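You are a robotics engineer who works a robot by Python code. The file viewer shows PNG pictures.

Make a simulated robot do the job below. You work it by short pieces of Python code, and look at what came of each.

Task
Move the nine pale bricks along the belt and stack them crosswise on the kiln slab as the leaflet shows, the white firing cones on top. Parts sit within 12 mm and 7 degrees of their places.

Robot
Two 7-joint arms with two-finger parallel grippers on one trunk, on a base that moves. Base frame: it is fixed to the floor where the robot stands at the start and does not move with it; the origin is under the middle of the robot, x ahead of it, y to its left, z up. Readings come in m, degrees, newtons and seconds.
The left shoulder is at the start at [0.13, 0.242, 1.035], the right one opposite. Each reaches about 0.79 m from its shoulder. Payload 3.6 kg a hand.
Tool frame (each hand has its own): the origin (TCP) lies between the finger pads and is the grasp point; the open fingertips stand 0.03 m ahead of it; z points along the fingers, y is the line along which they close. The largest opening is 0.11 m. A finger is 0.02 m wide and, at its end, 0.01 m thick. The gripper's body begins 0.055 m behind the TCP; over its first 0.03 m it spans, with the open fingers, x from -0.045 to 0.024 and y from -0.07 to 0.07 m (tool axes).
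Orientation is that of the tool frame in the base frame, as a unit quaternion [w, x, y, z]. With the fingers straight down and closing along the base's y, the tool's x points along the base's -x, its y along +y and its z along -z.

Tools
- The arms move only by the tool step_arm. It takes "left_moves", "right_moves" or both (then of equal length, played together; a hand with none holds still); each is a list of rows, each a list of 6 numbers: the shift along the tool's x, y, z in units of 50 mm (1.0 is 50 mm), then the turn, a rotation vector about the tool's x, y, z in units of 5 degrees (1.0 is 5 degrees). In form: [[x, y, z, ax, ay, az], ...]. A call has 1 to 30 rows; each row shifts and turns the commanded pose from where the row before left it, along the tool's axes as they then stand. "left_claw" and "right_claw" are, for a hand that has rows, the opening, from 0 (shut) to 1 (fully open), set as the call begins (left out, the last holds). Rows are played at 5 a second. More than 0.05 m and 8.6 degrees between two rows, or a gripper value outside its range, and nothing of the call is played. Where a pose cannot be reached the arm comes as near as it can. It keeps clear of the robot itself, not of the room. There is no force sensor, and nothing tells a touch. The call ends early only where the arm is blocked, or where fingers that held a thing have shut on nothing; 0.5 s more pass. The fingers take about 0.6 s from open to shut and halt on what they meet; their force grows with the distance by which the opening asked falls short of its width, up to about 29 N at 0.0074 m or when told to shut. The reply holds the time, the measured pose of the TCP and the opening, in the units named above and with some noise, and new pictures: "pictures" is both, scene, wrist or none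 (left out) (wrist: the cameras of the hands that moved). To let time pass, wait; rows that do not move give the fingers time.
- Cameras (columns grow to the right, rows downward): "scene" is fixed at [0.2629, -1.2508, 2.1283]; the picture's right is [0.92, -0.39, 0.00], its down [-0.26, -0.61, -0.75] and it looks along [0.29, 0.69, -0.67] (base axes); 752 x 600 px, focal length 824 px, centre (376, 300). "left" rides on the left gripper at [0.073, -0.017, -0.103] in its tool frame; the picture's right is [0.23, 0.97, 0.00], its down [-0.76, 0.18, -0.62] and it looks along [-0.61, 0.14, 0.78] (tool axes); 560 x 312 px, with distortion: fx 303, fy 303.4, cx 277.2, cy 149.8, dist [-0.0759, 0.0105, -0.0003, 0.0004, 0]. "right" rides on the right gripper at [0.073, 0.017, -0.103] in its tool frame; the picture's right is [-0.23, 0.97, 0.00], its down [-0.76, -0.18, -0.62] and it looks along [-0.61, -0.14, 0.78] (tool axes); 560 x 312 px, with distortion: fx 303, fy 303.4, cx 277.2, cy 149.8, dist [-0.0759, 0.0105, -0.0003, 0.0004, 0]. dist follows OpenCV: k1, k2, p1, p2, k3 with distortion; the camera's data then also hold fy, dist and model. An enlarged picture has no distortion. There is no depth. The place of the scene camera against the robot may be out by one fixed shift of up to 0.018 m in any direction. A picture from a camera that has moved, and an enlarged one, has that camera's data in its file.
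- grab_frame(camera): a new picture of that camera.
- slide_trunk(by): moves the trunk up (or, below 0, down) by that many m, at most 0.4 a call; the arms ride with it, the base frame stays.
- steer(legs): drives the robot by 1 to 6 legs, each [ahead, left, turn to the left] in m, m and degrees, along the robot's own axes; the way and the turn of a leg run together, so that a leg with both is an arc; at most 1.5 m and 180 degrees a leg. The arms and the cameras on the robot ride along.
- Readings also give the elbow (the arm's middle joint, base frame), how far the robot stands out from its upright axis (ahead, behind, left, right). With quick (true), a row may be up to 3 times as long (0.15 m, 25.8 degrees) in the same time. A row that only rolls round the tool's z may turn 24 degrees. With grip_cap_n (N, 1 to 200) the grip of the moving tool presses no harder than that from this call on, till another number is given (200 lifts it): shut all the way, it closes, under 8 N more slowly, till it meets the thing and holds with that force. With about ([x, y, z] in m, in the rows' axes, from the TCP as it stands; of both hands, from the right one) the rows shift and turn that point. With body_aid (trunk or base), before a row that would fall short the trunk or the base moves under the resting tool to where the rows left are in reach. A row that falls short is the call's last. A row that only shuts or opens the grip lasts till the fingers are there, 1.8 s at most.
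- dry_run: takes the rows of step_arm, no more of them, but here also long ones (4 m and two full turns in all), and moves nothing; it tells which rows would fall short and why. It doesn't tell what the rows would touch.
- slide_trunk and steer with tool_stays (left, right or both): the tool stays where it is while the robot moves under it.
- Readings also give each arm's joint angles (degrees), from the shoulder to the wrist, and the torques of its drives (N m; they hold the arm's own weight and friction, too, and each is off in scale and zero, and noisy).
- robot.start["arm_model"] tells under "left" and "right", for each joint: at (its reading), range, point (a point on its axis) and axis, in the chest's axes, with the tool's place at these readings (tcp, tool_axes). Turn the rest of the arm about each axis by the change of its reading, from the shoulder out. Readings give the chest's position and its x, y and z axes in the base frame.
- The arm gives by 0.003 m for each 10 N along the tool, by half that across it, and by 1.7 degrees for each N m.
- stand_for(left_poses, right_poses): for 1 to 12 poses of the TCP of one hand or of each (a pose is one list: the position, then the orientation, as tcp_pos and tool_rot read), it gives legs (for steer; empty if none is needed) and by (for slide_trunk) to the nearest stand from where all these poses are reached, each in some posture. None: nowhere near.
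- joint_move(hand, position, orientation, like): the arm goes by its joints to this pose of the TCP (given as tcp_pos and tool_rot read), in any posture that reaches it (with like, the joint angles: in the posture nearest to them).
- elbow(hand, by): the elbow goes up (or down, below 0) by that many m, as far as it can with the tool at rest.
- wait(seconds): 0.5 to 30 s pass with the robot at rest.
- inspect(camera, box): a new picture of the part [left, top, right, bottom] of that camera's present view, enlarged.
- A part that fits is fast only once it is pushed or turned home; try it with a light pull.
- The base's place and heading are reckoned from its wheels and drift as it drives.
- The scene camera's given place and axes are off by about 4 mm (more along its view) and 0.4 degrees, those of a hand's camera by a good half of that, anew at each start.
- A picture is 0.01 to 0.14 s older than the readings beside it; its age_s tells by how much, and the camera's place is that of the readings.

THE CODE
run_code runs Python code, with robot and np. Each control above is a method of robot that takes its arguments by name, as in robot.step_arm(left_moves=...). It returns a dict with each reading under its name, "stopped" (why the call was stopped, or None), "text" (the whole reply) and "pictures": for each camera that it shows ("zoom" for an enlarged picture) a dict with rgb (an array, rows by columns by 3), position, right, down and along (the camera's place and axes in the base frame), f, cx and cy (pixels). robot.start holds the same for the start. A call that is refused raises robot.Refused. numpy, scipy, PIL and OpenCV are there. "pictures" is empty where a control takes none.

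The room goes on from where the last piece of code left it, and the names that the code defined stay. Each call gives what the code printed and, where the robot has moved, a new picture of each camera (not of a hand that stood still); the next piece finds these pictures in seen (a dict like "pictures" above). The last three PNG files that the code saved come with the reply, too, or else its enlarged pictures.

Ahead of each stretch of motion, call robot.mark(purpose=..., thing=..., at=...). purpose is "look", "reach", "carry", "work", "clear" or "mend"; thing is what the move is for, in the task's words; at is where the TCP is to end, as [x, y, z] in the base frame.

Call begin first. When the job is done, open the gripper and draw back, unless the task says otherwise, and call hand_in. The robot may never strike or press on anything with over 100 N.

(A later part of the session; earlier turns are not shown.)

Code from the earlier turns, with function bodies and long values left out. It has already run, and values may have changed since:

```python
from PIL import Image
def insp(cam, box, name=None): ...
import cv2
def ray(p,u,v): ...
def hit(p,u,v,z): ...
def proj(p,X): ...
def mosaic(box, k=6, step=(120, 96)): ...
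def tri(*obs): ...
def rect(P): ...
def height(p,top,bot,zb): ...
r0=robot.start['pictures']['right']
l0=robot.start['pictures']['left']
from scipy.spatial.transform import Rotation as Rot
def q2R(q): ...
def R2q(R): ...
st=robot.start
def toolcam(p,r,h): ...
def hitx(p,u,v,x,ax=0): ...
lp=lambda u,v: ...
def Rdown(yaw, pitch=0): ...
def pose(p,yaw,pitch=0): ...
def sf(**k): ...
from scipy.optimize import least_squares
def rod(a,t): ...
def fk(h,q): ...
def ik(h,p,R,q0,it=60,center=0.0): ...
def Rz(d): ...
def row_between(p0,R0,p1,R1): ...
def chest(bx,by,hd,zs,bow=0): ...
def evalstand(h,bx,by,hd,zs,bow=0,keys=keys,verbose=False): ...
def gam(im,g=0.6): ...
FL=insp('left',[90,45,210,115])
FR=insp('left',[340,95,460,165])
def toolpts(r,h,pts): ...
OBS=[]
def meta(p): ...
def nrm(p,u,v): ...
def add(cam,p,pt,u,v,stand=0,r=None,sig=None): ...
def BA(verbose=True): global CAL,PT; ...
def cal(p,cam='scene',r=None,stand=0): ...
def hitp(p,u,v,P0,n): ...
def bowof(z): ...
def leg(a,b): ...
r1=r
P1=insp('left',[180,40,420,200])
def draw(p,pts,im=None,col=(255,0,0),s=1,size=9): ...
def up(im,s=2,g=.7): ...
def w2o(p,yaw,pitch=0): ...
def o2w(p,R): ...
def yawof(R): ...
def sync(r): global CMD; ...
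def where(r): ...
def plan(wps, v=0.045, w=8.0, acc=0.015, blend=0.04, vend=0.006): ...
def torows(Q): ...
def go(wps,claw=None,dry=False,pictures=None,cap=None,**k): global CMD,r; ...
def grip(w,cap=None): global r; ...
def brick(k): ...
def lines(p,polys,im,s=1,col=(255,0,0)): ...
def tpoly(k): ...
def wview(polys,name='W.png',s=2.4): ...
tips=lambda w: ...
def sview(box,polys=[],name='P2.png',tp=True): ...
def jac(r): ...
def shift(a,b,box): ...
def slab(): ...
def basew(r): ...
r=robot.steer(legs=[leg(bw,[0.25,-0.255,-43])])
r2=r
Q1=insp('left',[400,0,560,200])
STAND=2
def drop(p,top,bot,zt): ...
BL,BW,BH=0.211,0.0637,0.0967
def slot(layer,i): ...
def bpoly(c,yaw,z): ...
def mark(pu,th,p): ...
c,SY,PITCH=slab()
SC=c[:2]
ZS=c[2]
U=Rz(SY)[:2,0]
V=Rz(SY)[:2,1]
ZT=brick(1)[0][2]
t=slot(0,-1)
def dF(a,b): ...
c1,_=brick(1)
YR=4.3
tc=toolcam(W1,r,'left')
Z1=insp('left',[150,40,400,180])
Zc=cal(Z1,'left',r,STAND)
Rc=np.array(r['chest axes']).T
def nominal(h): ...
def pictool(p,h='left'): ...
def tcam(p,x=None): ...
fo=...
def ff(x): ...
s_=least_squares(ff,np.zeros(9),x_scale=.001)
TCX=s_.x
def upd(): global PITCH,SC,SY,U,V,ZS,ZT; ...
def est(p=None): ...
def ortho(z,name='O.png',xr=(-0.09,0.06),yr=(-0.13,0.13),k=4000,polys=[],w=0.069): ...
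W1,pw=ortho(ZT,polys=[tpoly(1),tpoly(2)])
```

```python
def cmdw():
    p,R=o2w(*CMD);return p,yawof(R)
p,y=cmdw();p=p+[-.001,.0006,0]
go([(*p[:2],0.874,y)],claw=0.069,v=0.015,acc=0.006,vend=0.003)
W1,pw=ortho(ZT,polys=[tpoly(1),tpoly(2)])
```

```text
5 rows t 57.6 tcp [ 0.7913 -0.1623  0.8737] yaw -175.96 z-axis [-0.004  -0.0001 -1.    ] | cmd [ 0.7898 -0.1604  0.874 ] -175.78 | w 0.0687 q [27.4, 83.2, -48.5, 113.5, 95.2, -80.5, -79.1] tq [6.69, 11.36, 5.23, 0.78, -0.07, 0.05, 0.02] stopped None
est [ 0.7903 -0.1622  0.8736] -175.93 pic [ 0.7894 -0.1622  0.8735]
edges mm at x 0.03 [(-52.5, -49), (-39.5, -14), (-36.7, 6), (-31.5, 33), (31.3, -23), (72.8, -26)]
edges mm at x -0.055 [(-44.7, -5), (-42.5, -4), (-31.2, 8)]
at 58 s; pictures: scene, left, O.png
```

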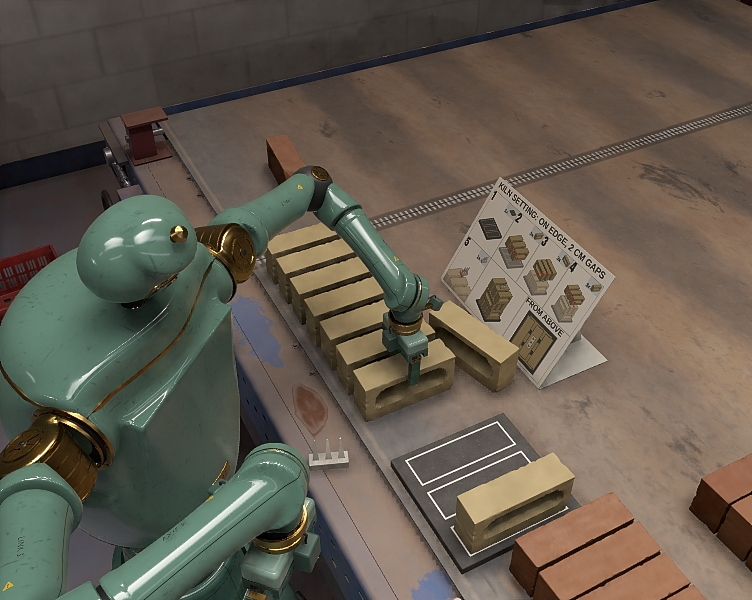

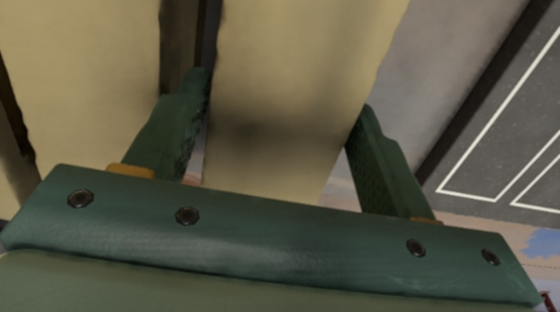

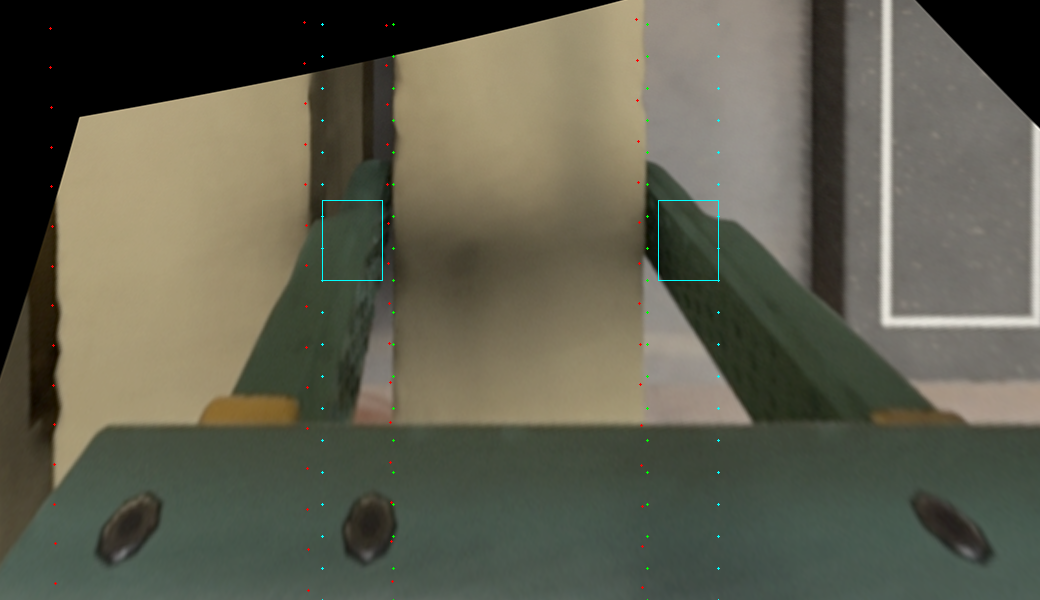

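```python
DEP=0.035
go([(*p[:2],ZT-DEP,y)],v=0.015,acc=0.006,vend=0.003);T0=r
assert abs(r['left_tcp_pos'][2]-(ZT-DEP))<0.003
def close():
    global r
    r=robot.step_arm(left_moves=[[0]*6]*3,left_claw=0.0,grip_cap_n=200);where(r);assert 0.06<r['left_width']<0.066
close();GR=r
t=slot(0,0);mark('carry','pale brick',[*t,0.851])
go([(p[0],p[1]-0.002,ZT-DEP+0.022,y)],v=0.008,acc=0.004,vend=0.003);print(dF(T0,r))
assert dF(T0,r)>12
t2=t+[0,0.0005]
go([(p[0]+.001,p[1]-0.02,0.89,y),(*(t2+V*0.015),0.885,y),(*t2,0.861,SY-180.1)],v=0.032,acc=0.006,vend=0.003,blend=0.03)
W1,pw=ortho(ZS+BH,polys=[bpoly(slot(0,-1),SY,ZS+BH)])
P2,P2c=sview([410,410,570,538],[bpoly(t,SY,r['left_tcp_pos'][2]+DEP)])
```

```text
6 rows t 59.1 tcp [ 0.7897 -0.1625  0.8322] yaw -175.96 z-axis [-0.004  -0.0001 -1.    ] | cmd [ 0.7898 -0.1604  0.8314] -175.78 | w 0.0687 q [24.9, 78.4, -50.2, 108.4, 89.5, -76.6, -81.3] tq [7.29, 10.72, 5.14, 0.79, -0.08, -0.04, -0.03] stopped None
t 60.1 tcp [ 0.7898 -0.1624  0.832 ] yaw -175.96 z-axis [-0.004  -0.0001 -1.    ] | cmd [ 0.7898 -0.1604  0.8314] -175.78 | w 0.0638 q [25.0, 78.3, -50.2, 108.3, 89.5, -76.6, -81.4] tq [6.49, 10.95, 5.3, 1.04, -0.27, 0.7, -0.12] stopped None
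5 rows t 61.5 tcp [ 0.7914 -0.1637  0.8505] yaw -175.96 z-axis [-0.006  -0.0021 -1.    ] | cmd [ 0.7898 -0.1624  0.8534] -175.78 | w 0.0638 q [26.1, 80.6, -49.4, 111.0, 92.3, -78.6, -80.2] tq [13.36, 15.38, 11.43, 2.26, -0.11, 0.05, -0.09] stopped None
23.1
15 rows t 65.5 tcp [ 0.832  -0.45    0.8634] yaw -175.85 z-axis [-0.002  0.002 -1.   ] | cmd [ 0.8312 -0.4475  0.861 ] -175.75 | w 0.0638 q [59.7, 28.5, -55.2, 66.7, 90.4, -109.4, -69.5] tq [29.5, 2.29, 9.73, 6.14, -0.07, 0.02, -0.04] stopped None
est [ 0.8323 -0.4495  0.8634] -175.82 pic [ 0.8326 -0.449   0.8634]
edges mm at x 0.03 [(-71.2, -17), (-65.0, 78), (-63.2, -78), (-43.5, -4), (-42.0, -4), (-33.5, 38), (41.0, -43), (56.3, 23)]
edges mm at x -0.055 []
at 66 s; pictures: scene, left, O.png, P2.png
```

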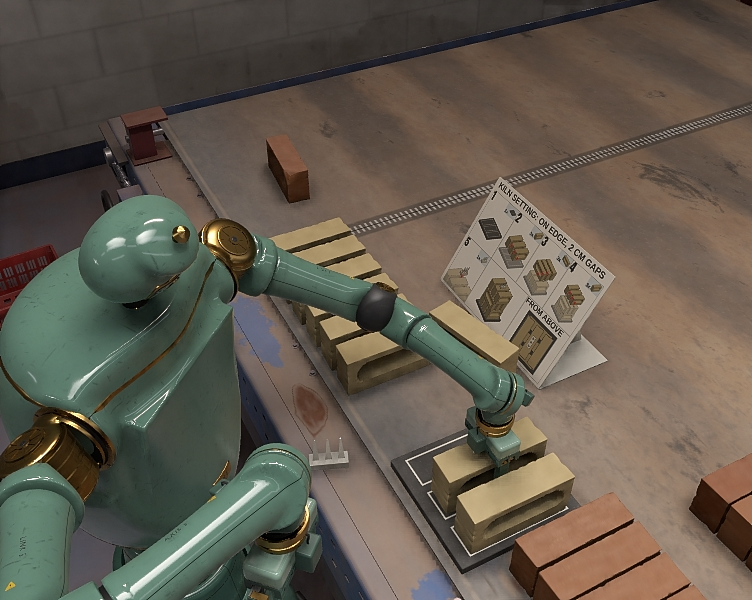

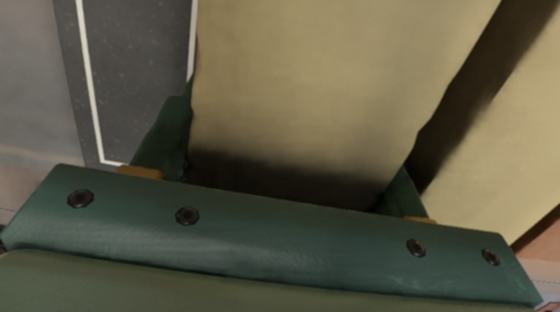

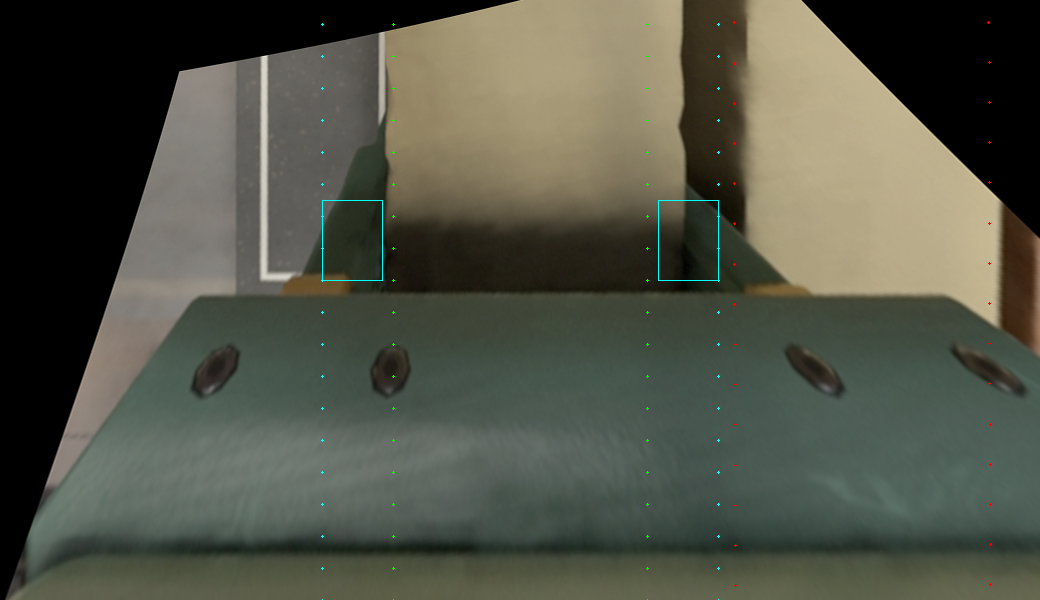

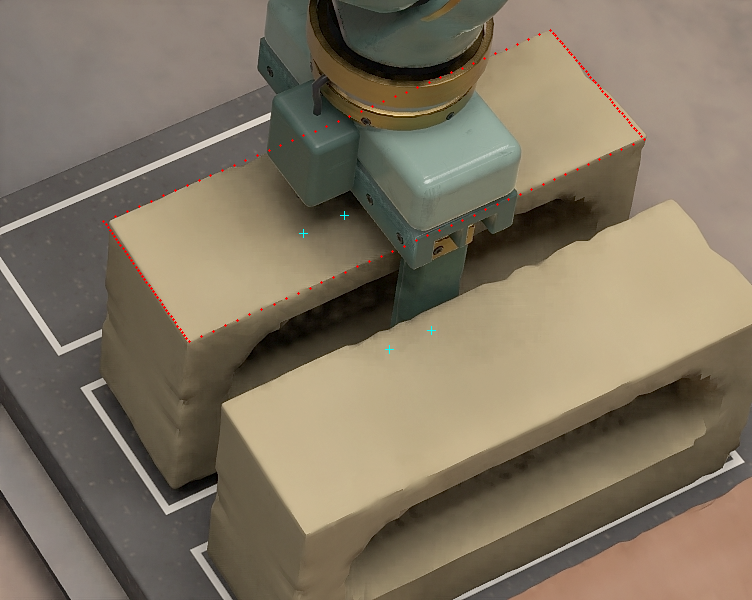

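```python
def setdown(z,d=(0,0),dy=0):
    p,y=cmdw();T1=r
    go([(p[0]+d[0],p[1]+d[1],z,y+dy)],v=0.007,acc=0.004,vend=0.002);f=dF(T1,r);print('load change',f)
    return f
f=setdown(0.8475)
assert f<-3
p,y=cmdw();mark('clear','pale brick',[*p[:2],0.95]);grip(0.0725)
c2,_=brick(2);mark('reach','pale brick',[*c2[:2],ZT-DEP])
go([(*p[:2],0.965,y),(*c2[:2],0.955,YR-180),(*c2[:2],0.905,YR-180)],blend=[0.04,0.035],acc=0.012,vend=0.003)
W1,pw=ortho(ZT,polys=[tpoly(2),tpoly(3)])
P2,P2c=sview([325,285,465,397],[tpoly(2)])
P3,P3c=sview([400,410,590,562],[bpoly(slot(0,i),SY,ZS+BH) for i in(-1,0)],'P3.png')
```

```text
4 rows t 66.5 tcp [ 0.8311 -0.4497  0.8519] yaw -175.85 z-axis [-0.002 -0.    -1.   ] | cmd [ 0.8312 -0.4475  0.8475] -175.75 | w 0.0638 q [59.0, 27.8, -55.2, 64.9, 88.7, -107.2, -71.4] tq [24.18, 1.97, 7.27, 5.37, 0.49, -0.02, 0.12] stopped None
load change -10.1
t 68.2 tcp [ 0.8305 -0.4489  0.8474] yaw -175.96 z-axis [-0.002  0.002 -1.   ] | cmd [ 0.8312 -0.4475  0.8475] -175.75 | w 0.0728 q [58.8, 27.5, -55.2, 64.2, 88.2, -106.6, -72.1] tq [17.87, 1.99, 4.28, 2.45, 0.01, 0.13, -0.08] stopped None
16 rows t 71.7 tcp [ 0.7836 -0.079   0.9066] yaw -175.96 z-axis [-0.002 -0.    -1.   ] | cmd [ 0.7829 -0.0773  0.905 ] -175.7 | w 0.0728 q [31.1, 102.2, -61.2, 118.2, 99.6, -62.3, -94.5] tq [3.63, 11.46, 4.57, -0.54, -0.07, 0.07, 0.0] stopped None
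est [ 0.7833 -0.0785  0.9065] -175.96 pic [ 0.7829 -0.0779  0.9065]
edges mm at x 0.03 [(-53.2, -41), (-50.0, 10), (-42.0, -24), (-39.5, 9), (-32.2, 38), (31.3, -6)]
edges mm at x -0.055 [(-57.7, -4), (-55.0, -4), (-50.2, 9), (-46.5, 14), (-32.7, 19), (29.5, -8), (70.5, -6), (74.0, -7)]
at 72 s; pictures: scene, left, O.png, P2.png, P3.png
```

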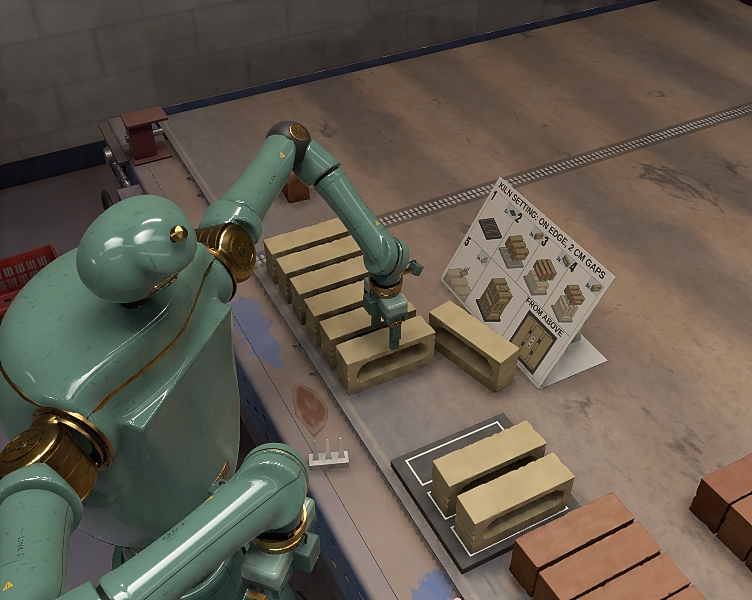

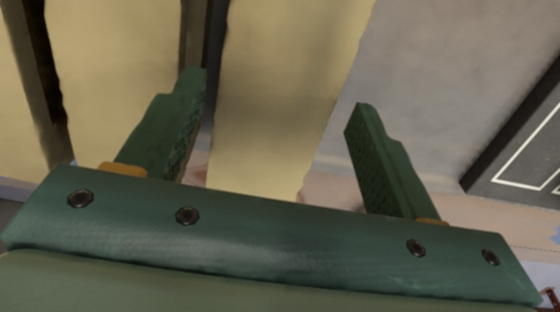

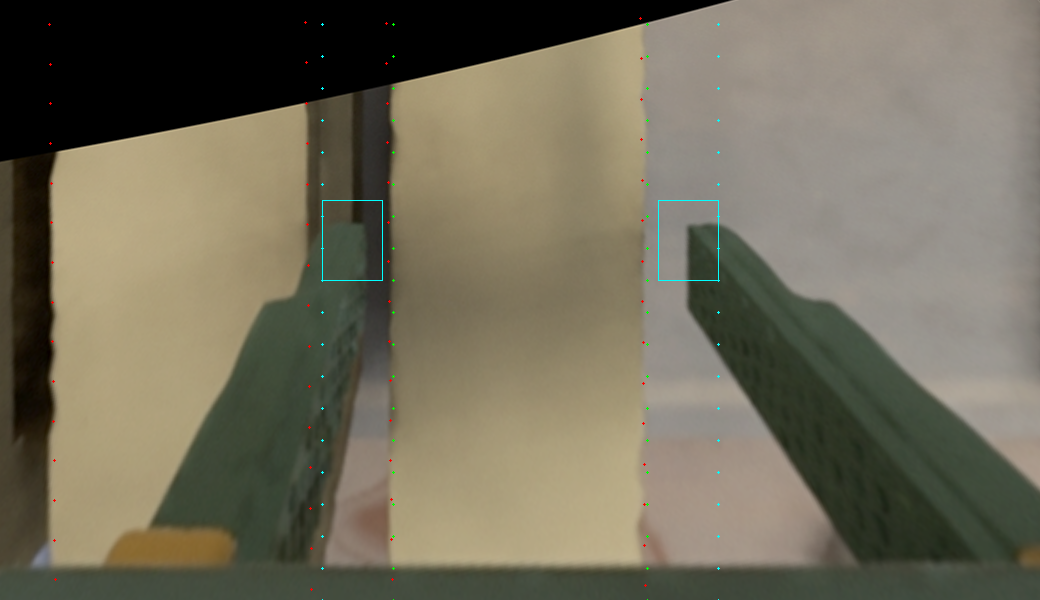

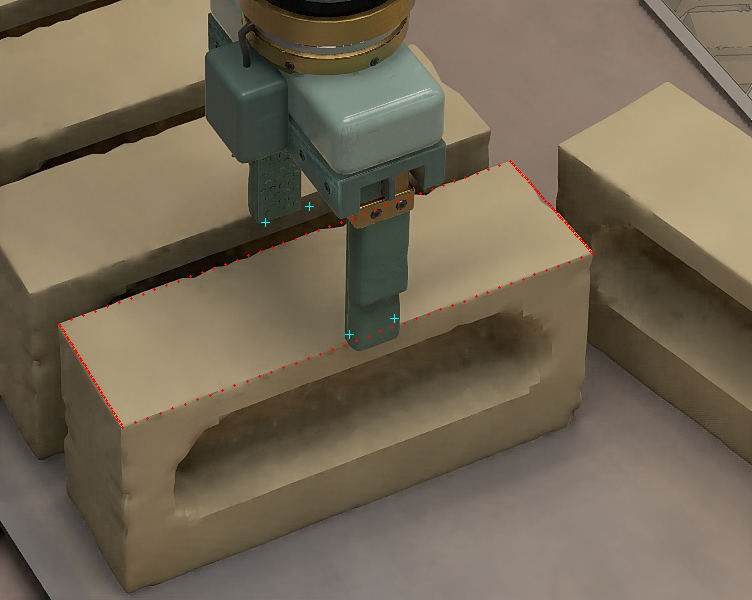

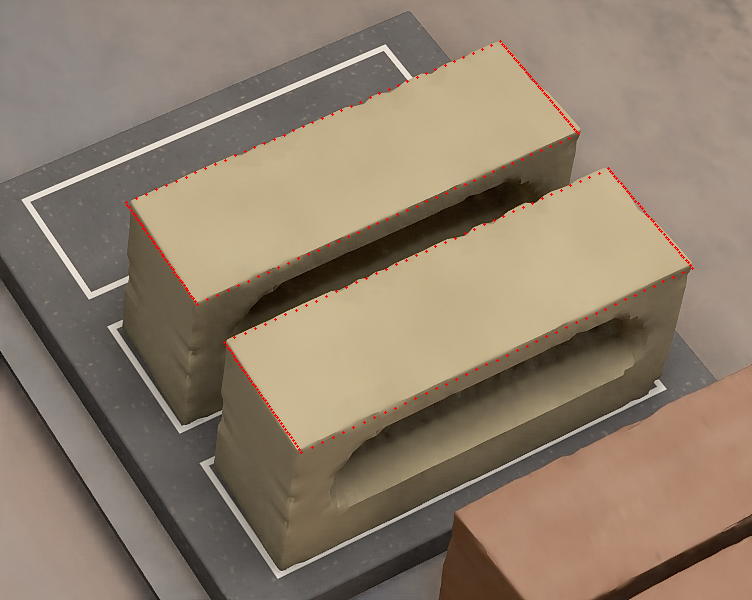

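```python
def pick(d=(0,0),claw=0.069,z=None):
    global T0,GR
    p,y=cmdw();z=ZT-DEP if z is None else z
    wp=[(p[0]+d[0],p[1]+d[1],z,y)]
    if np.linalg.norm(d)>0.0012: wp=[(p[0]+d[0],p[1]+d[1],p[2]-0.008,y)]+wp
    go(wp,claw=claw,v=0.018,acc=0.006,vend=0.003,blend=0.004);T0=r
    assert abs(r['left_tcp_pos'][2]-z)<0.003
    close();GR=r
    return cmdw()
p,y=pick((0,0.0004))
t=slot(0,1);mark('carry','pale brick',[*t,0.851])
go([(p[0],p[1]-0.003,0.89,y),(*(t+V*0.015),0.885,y),(*t,0.861,SY-180.1)],v=0.032,acc=0.005,vend=0.003,blend=0.03)
W1,pw=ortho(ZS+BH,polys=[bpoly(slot(0,0),SY,ZS+BH)])
P2,P2c=sview([390,380,550,508],[bpoly(t,SY,r['left_tcp_pos'][2]+DEP)])
```

```text
7 rows t 73.6 tcp [ 0.7828 -0.078   0.8318] yaw -175.96 z-axis [-0.004  -0.0001 -1.    ] | cmd [ 0.7829 -0.0769  0.8314] -175.7 | w 0.0685 q [27.0, 92.5, -65.0, 110.2, 89.2, -56.1, -93.7] tq [5.51, 11.78, 4.25, 0.25, -0.05, -0.01, -0.02] stopped None
t 74.5 tcp [ 0.7827 -0.0777  0.832 ] yaw -175.96 z-axis [-0.004  -0.0001 -1.    ] | cmd [ 0.7829 -0.0769  0.8314] -175.7 | w 0.0636 q [26.9, 92.5, -65.0, 110.2, 89.3, -56.0, -93.8] tq [6.07, 12.11, 5.21, -0.31, 0.13, 0.05, -0.12] stopped None
17 rows t 78.8 tcp [ 0.8258 -0.362   0.8608] yaw -175.85 z-axis [-0.002 -0.002 -1.   ] | cmd [ 0.8246 -0.3612  0.861 ] -175.75 | w 0.0636 q [53.3, 45.4, -56.9, 86.0, 95.1, -105.8, -67.0] tq [25.17, 6.07, 11.55, 5.05, -0.06, 0.01, -0.01] stopped None
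est [ 0.8258 -0.3621  0.8607] -175.86 pic [ 0.8258 -0.3621  0.8606]
edges mm at x 0.03 [(-43.0, -11), (-35.2, -7), (-32.7, 40), (38.8, -58), (56.5, 26)]
edges mm at x -0.055 []
at 79 s; pictures: scene, left, O.png, P2.png
```

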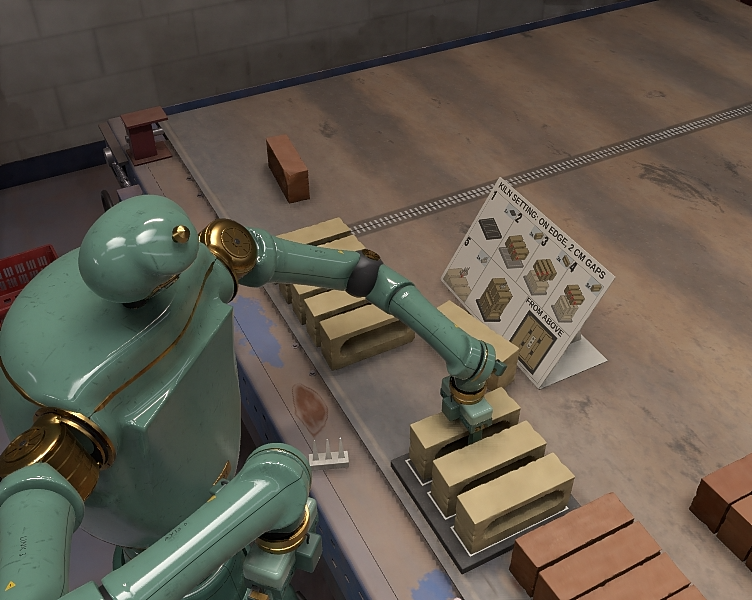

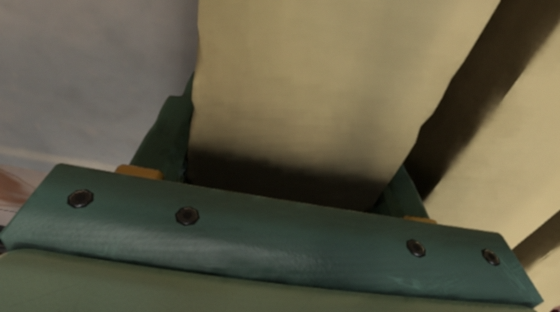

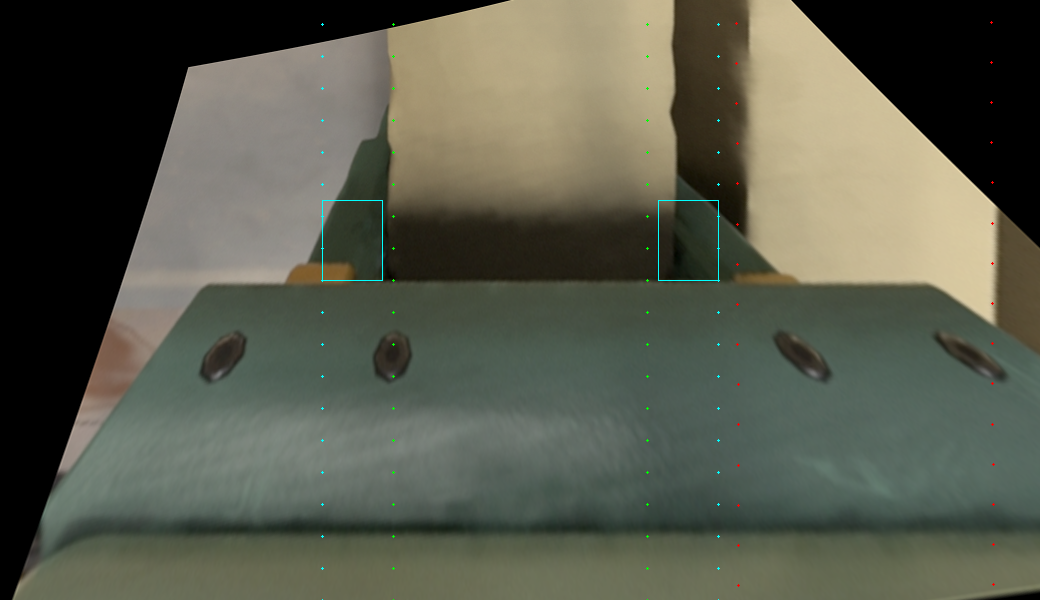

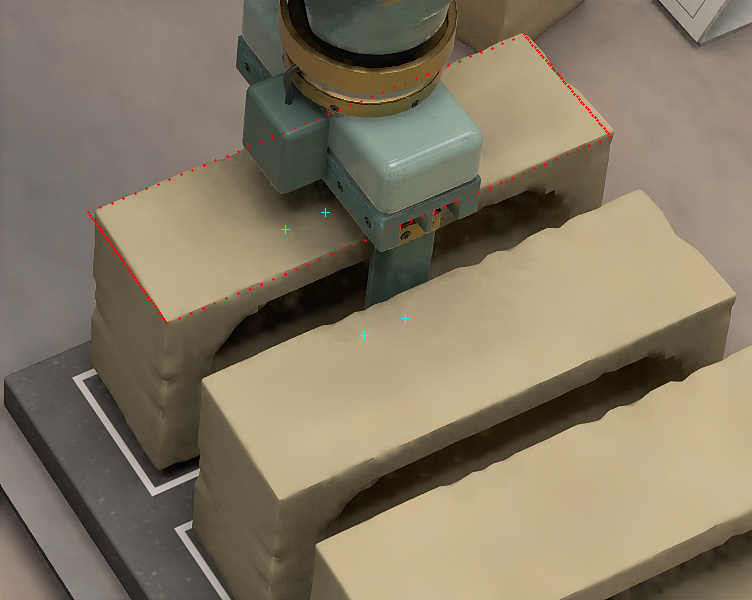

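```python
f=setdown(0.8475,(-0.001,-0.001));assert f<-3
p,y=cmdw();mark('clear','pale brick',[*p[:2],0.95]);grip(0.0725)
c8,y8=brick(8);y8=-71.4;mark('reach','pale brick',[*c8[:2],ZT-DEP])
go([(*p[:2],0.965,y),(*c8[:2],0.955,y8),(*c8[:2],0.907,y8)],blend=[0.035,0.035],acc=0.012,vend=0.003)
W1,pw=ortho(ZT,polys=[tpoly(8)])
P2,P2c=sview([405,280,545,392],[tpoly(8)])
P3,P3c=sview([385,380,595,560],[bpoly(slot(0,i),SY,ZS+BH) for i in(-1,0,1)],'P3.png')
```

```text
4 rows t 79.8 tcp [ 0.8253 -0.3636  0.8513] yaw -175.85 z-axis [-0.004  -0.0001 -1.    ] | cmd [ 0.8236 -0.3622  0.8475] -175.75 | w 0.0635 q [52.7, 44.3, -57.0, 84.2, 93.8, -104.7, -68.2] tq [20.04, 5.08, 9.09, 4.56, -0.29, 0.49, -0.02] stopped None
load change -10.5
t 81.2 tcp [ 0.8246 -0.363   0.8474] yaw -175.85 z-axis [ 0.0021 -0.004  -1.    ] | cmd [ 0.8236 -0.3622  0.8475] -175.75 | w 0.0728 q [52.1, 44.3, -56.9, 84.0, 92.5, -103.5, -68.9] tq [13.95, 4.56, 5.4, 2.06, -0.04, 0.1, -0.03] stopped None
20 rows t 85.5 tcp [ 0.9711 -0.1267  0.906 ] yaw -71.61 z-axis [-0.0004  0.0028 -1.    ] | cmd [ 0.971  -0.1274  0.907 ] -71.4 | w 0.0728 q [55.4, 69.3, -56.5, 66.2, 108.5, -95.5, -6.2] tq [10.8, 9.8, 5.19, 0.54, -0.05, 0.11, 0.02] stopped None
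est [ 0.9713 -0.1271  0.9055] -71.59 pic [ 0.9714 -0.1274  0.905 ]
edges mm at x 0.03 [(-29.2, 6), (32.8, 4), (41.0, -7), (45.5, 10)]
edges mm at x -0.055 [(-55.0, -4), (-49.5, 21), (-29.5, 9), (33.5, -10), (62.3, 4), (68.5, -4), (72.3, -5)]
at 86 s; pictures: scene, left, O.png, P2.png, P3.png
```

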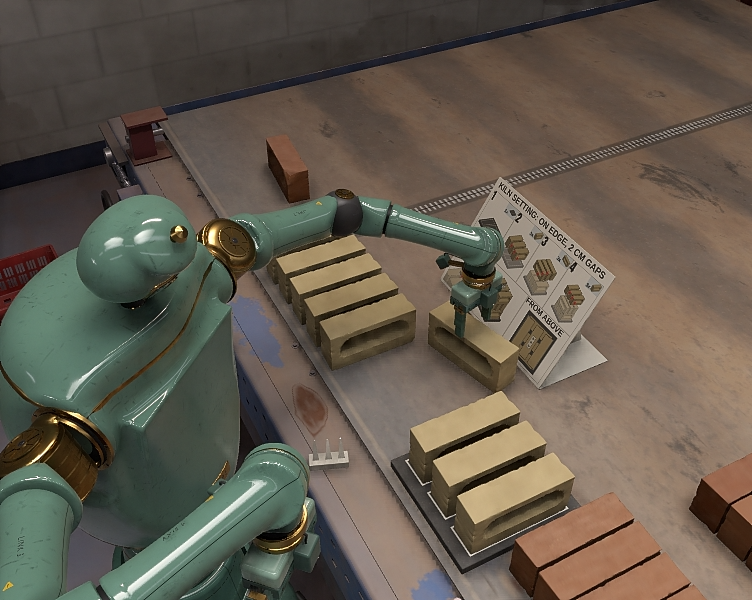

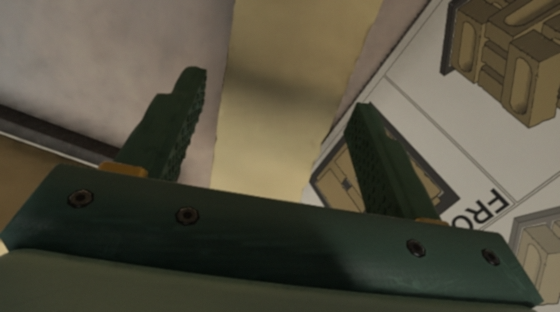

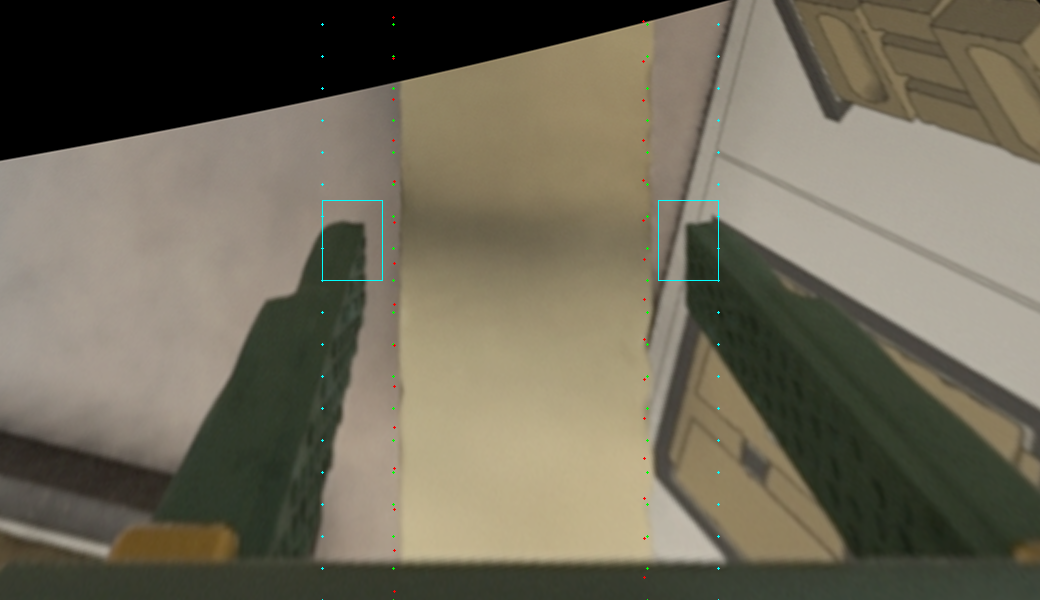

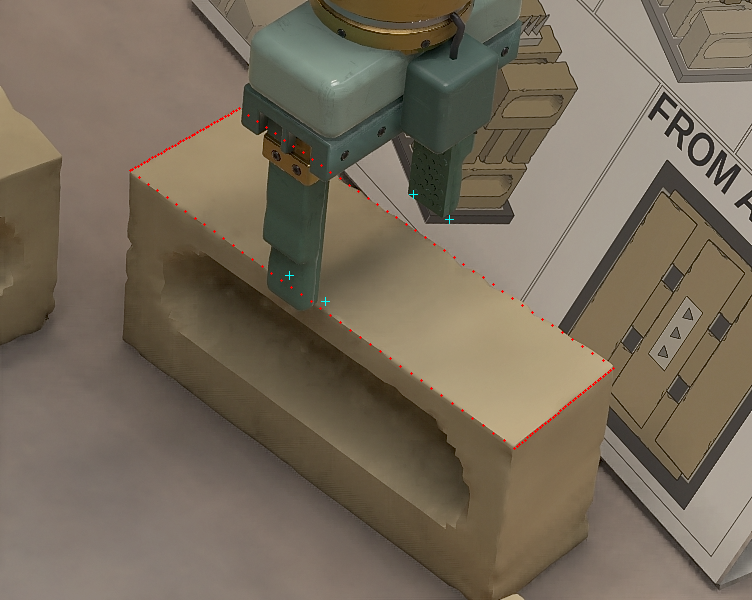

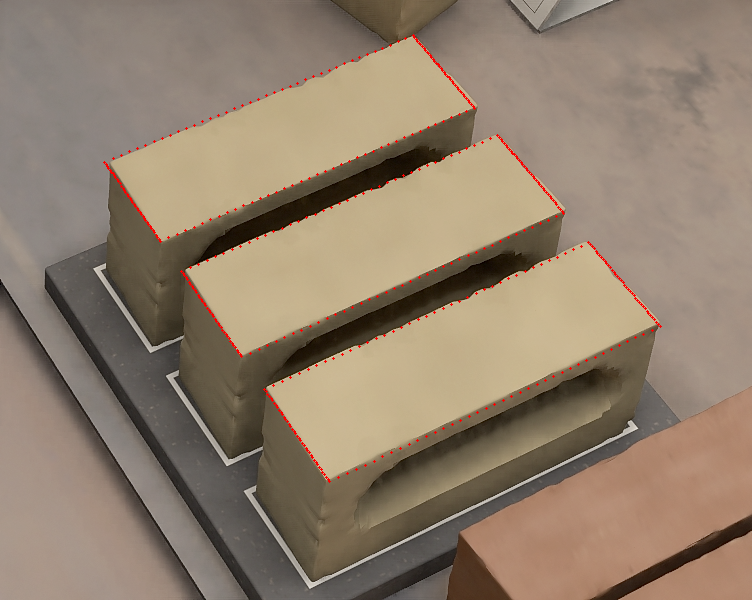

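```python
PP=0.086
p,y=pick((0.0018,0.0006),claw=0.078)
ZP=[0.8513,0.8513+BH,0.8513+2*BH]
t=slot(1,1);mark('carry','pale brick',[*t,ZP[1]])
go([(p[0]-0.005,p[1],0.98,y),(*t,0.98,SY-90),(*t,ZP[1]+0.01,SY-90)],v=0.032,acc=0.005,vend=0.003,blend=[0.06,0.02])
P2,P2c=sview([440,360,600,488],[bpoly(t,SY-90,r['left_tcp_pos'][2]+DEP)])
```

```text
8 rows t 87.4 tcp [ 0.9737 -0.128   0.8326] yaw -71.2 z-axis [-0.002  0.004 -1.   ] | cmd [ 0.9728 -0.1268  0.8314] -71.4 | w 0.078 q [50.7, 61.3, -56.5, 53.9, 102.6, -85.3, -15.2] tq [11.23, 9.99, 4.49, 0.56, -0.07, 0.08, -0.01] stopped None
t 88.4 tcp [ 0.9734 -0.1283  0.8315] yaw -71.2 z-axis [ 0.0008  0.0044 -1.    ] | cmd [ 0.9728 -0.1268  0.8314] -71.4 | w 0.0638 q [50.5, 61.4, -56.4, 54.3, 102.6, -85.2, -15.2] tq [11.68, 10.86, 4.63, -0.85, -0.27, 0.1, -0.15] stopped None
21 rows t 93.2 tcp [ 0.9179 -0.4446  0.9555] yaw -85.58 z-axis [-0.0001  0.0028 -1.    ] | cmd [ 0.9169 -0.4415  0.958 ] -85.65 | w 0.0638 q [78.0, 27.8, -62.2, 47.0, 102.0, -112.6, 8.9] tq [32.4, 2.5, 8.05, 4.73, 0.0, 0.02, 0.02] stopped None
at 93 s; pictures: scene, left, P2.png
```

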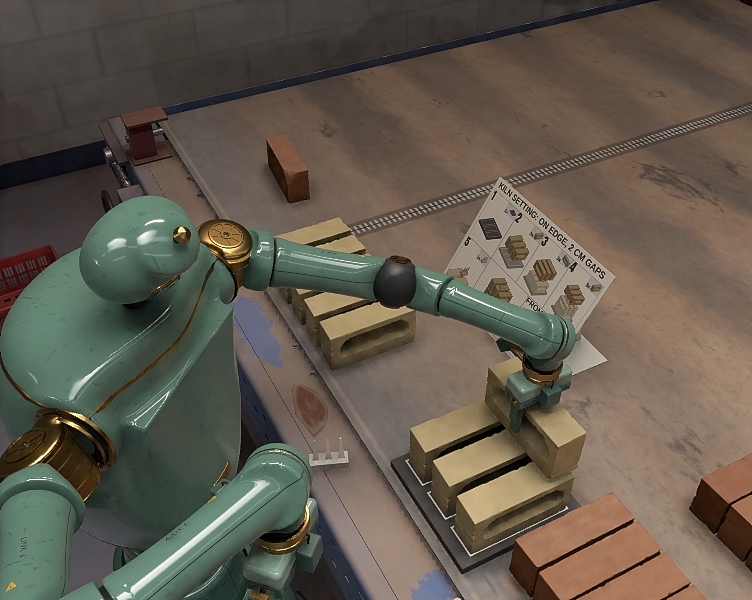

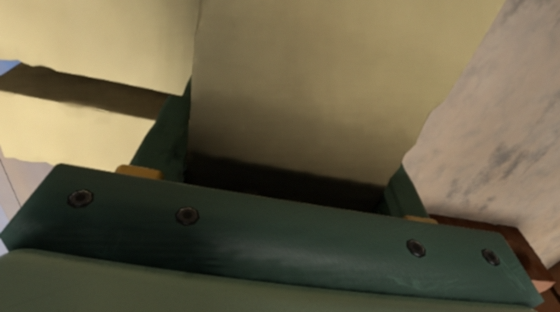

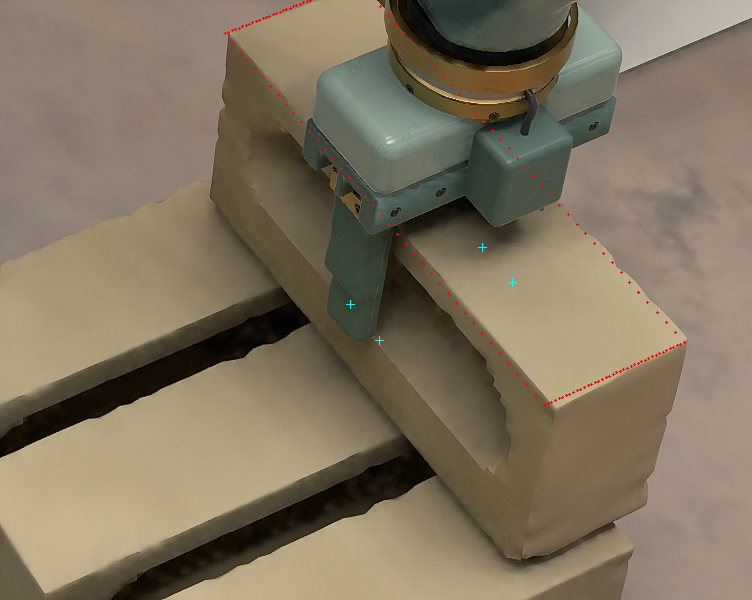

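```python
f=setdown(ZP[1]-0.004,(-0.001,0.001));assert f<-3
p,y=cmdw();mark('clear','pale brick',[*p[:2],1.05]);grip(0.082)
c3,_=brick(3);mark('reach','pale brick',[*c3[:2],ZT-DEP])
go([(*p[:2],1.065,y),(*c3[:2],0.975,YR),(*c3[:2],0.906,YR)],blend=[0.035,0.05],acc=0.012,vend=0.003)
W1,pw=ortho(ZT,polys=[tpoly(3),tpoly(4)])
P2,P2c=sview([305,260,445,372],[tpoly(3)])
P3,P3c=sview([385,350,605,560],[bpoly(slot(1,i),SY-90,ZS+2*BH) for i in(1,)],'P3.png')
```

```text
4 rows t 94.2 tcp [ 0.9189 -0.444   0.9518] yaw -85.58 z-axis [-0.0001  0.0028 -1.    ] | cmd [ 0.9159 -0.4405  0.944 ] -85.65 | w 0.0638 q [77.6, 27.3, -62.0, 45.6, 101.1, -111.6, 7.6] tq [19.41, 1.93, 3.89, 2.94, 0.0, 0.34, -0.03] stopped None
load change -22.5
t 94.9 tcp [ 0.9179 -0.4427  0.9432] yaw -85.58 z-axis [-0.0015  0.0042 -1.    ] | cmd [ 0.9159 -0.4405  0.944 ] -85.65 | w 0.0818 q [76.9, 27.2, -62.0, 45.4, 100.4, -110.5, 6.9] tq [18.73, 2.01, 3.57, 1.92, -0.04, 0.13, 0.0] stopped None
19 rows t 99.1 tcp [0.777  0.0051 0.9071] yaw 4.5 z-axis [ 0.002 -0.002 -1.   ] | cmd [0.7764 0.0064 0.906 ] 4.3 | w 0.0818 q [67.0, 111.8, -97.2, 115.8, 101.5, -63.1, 69.5] tq [0.61, 6.24, 4.46, -0.77, -0.05, 0.15, -0.07] stopped None
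est [0.7775 0.0055 0.9068] 4.47 pic [0.778  0.0059 0.9065]
edges mm at x 0.03 [(-30.7, 4), (32.0, -10), (46.8, 13), (53.5, 31)]
edges mm at x -0.055 [(-67.2, -4), (-65.7, 5), (-60.5, 8), (-57.7, 20), (-54.7, 11), (-31.5, 11), (32.0, -13), (35.8, -9), (46.0, 4), (52.3, 27)]
at 99 s; pictures: scene, left, O.png, P2.png, P3.png
```

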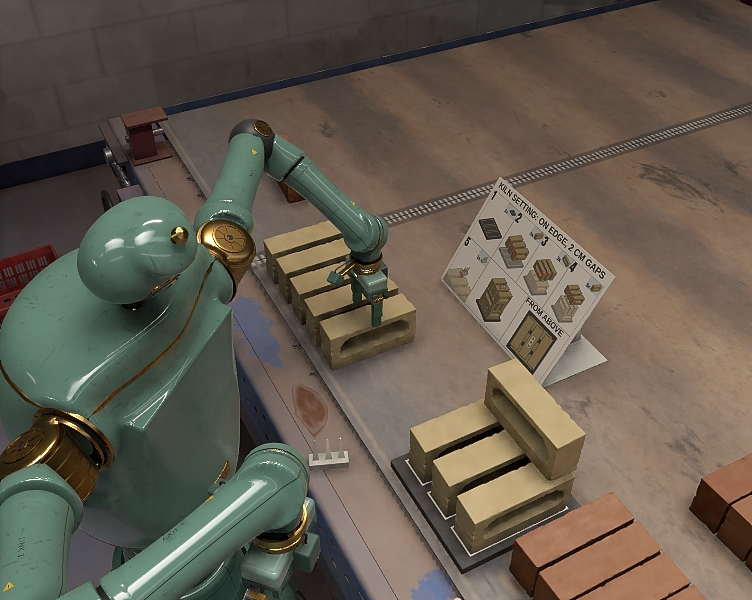

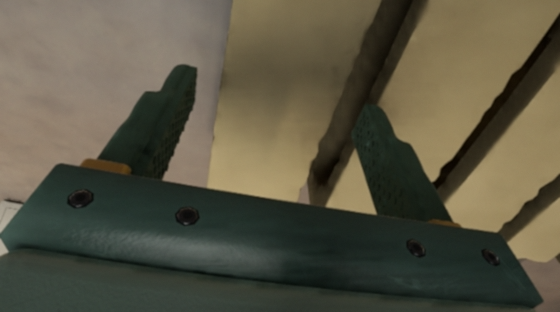

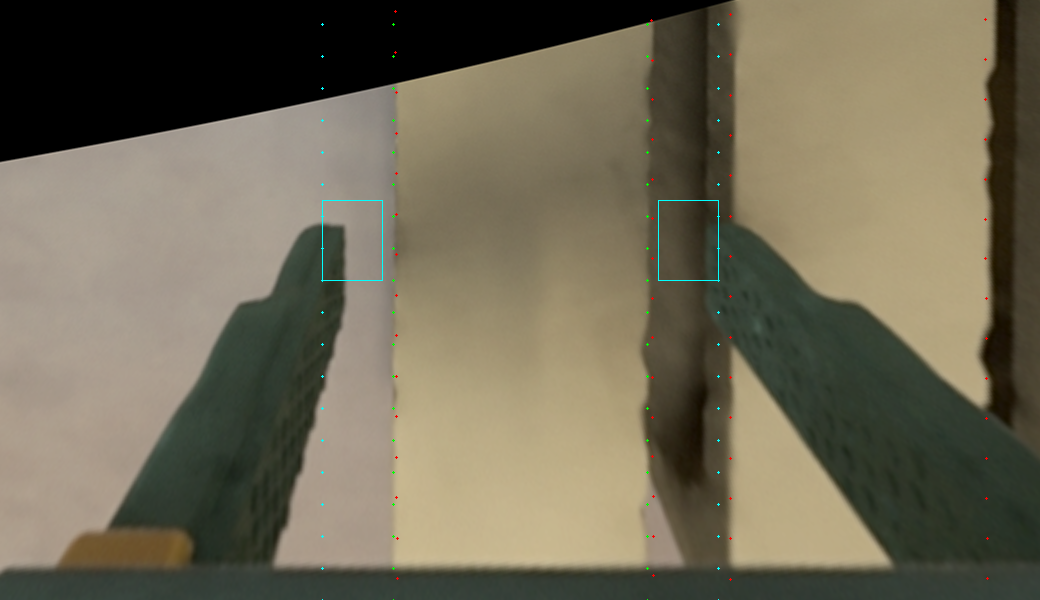

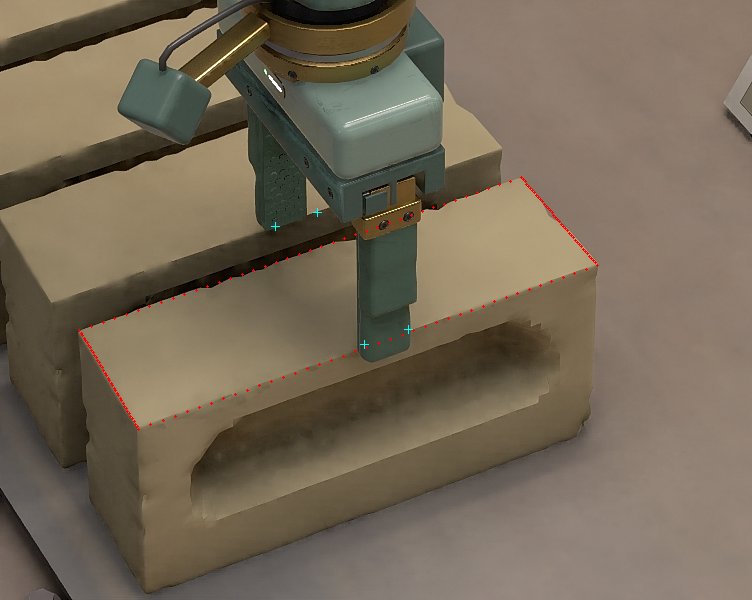

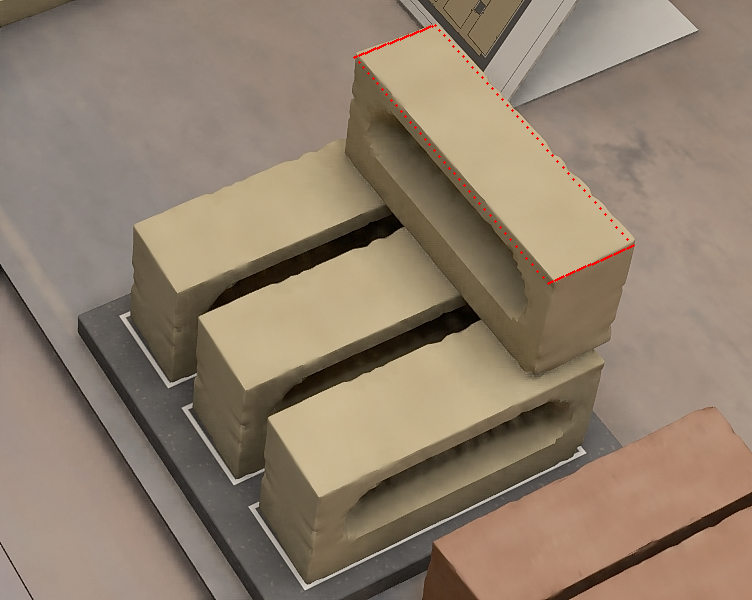

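```python
ZP=[0.8513,0.951,1.0505];TOP=[z+0.0347 for z in ZP]
p,y=pick((-0.0005,0.0005))
t=slot(1,0);mark('carry','pale brick',[*t,ZP[1]])
bias=np.array([-0.0005,0.001])
go([(p[0],p[1]-0.02,0.982,y),(*(t-U*0.022+V*0.16),0.982,SY-90),(*(t-U*0.012),0.98,SY-90),(*(t+bias),ZP[1]+0.01,SY-90)],v=0.032,acc=0.005,vend=0.003,blend=[0.045,0.04,0.02])
W1,pw=ortho(TOP[1],polys=[bpoly(slot(1,1),SY-90,TOP[1])])
P2,P2c=sview([420,360,600,504],[bpoly(t,SY-90,r['left_tcp_pos'][2]+DEP),bpoly(slot(1,1),SY-90,TOP[1])])
```

```text
7 rows t 100.8 tcp [0.7776 0.0042 0.8298] yaw 4.49 z-axis [ 0.0001 -0.004  -1.    ] | cmd [0.7759 0.0069 0.8314] 4.3 | w 0.0687 q [63.2, 101.7, -106.3, 107.5, 92.3, -48.0, 69.2] tq [1.81, 8.05, 3.85, -0.39, -0.05, 0.03, 0.0] stopped None
t 101.8 tcp [0.7775 0.0047 0.8301] yaw 4.27 z-axis [ 0.  0. -1.] | cmd [0.7759 0.0069 0.8314] 4.3 | w 0.0636 q [63.1, 101.7, -106.2, 107.5, 92.3, -48.4, 69.3] tq [2.3, 7.35, 4.09, -0.67, 0.11, 0.2, -0.09] stopped None
27 rows t 108.2 tcp [ 0.8322 -0.4489  0.9622] yaw -85.58 z-axis [-0.0029  0.0028 -1.    ] | cmd [ 0.8307 -0.447   0.961 ] -85.65 | w 0.0636 q [79.1, 37.0, -74.6, 76.3, 111.8, -111.4, 30.8] tq [29.31, 1.77, 12.26, 2.05, -0.04, 0.06, -0.07] stopped None
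est [ 0.8319 -0.4478  0.9615] -85.55 pic [ 0.8316 -0.4467  0.9608]
edges mm at x 0.03 [(-57.5, 6), (-54.2, -6), (-52.0, -9), (-44.0, -14), (-33.5, 31), (39.3, -36), (55.8, 40)]
edges mm at x -0.055 []
at 108 s; pictures: scene, left, O.png, P2.png
```

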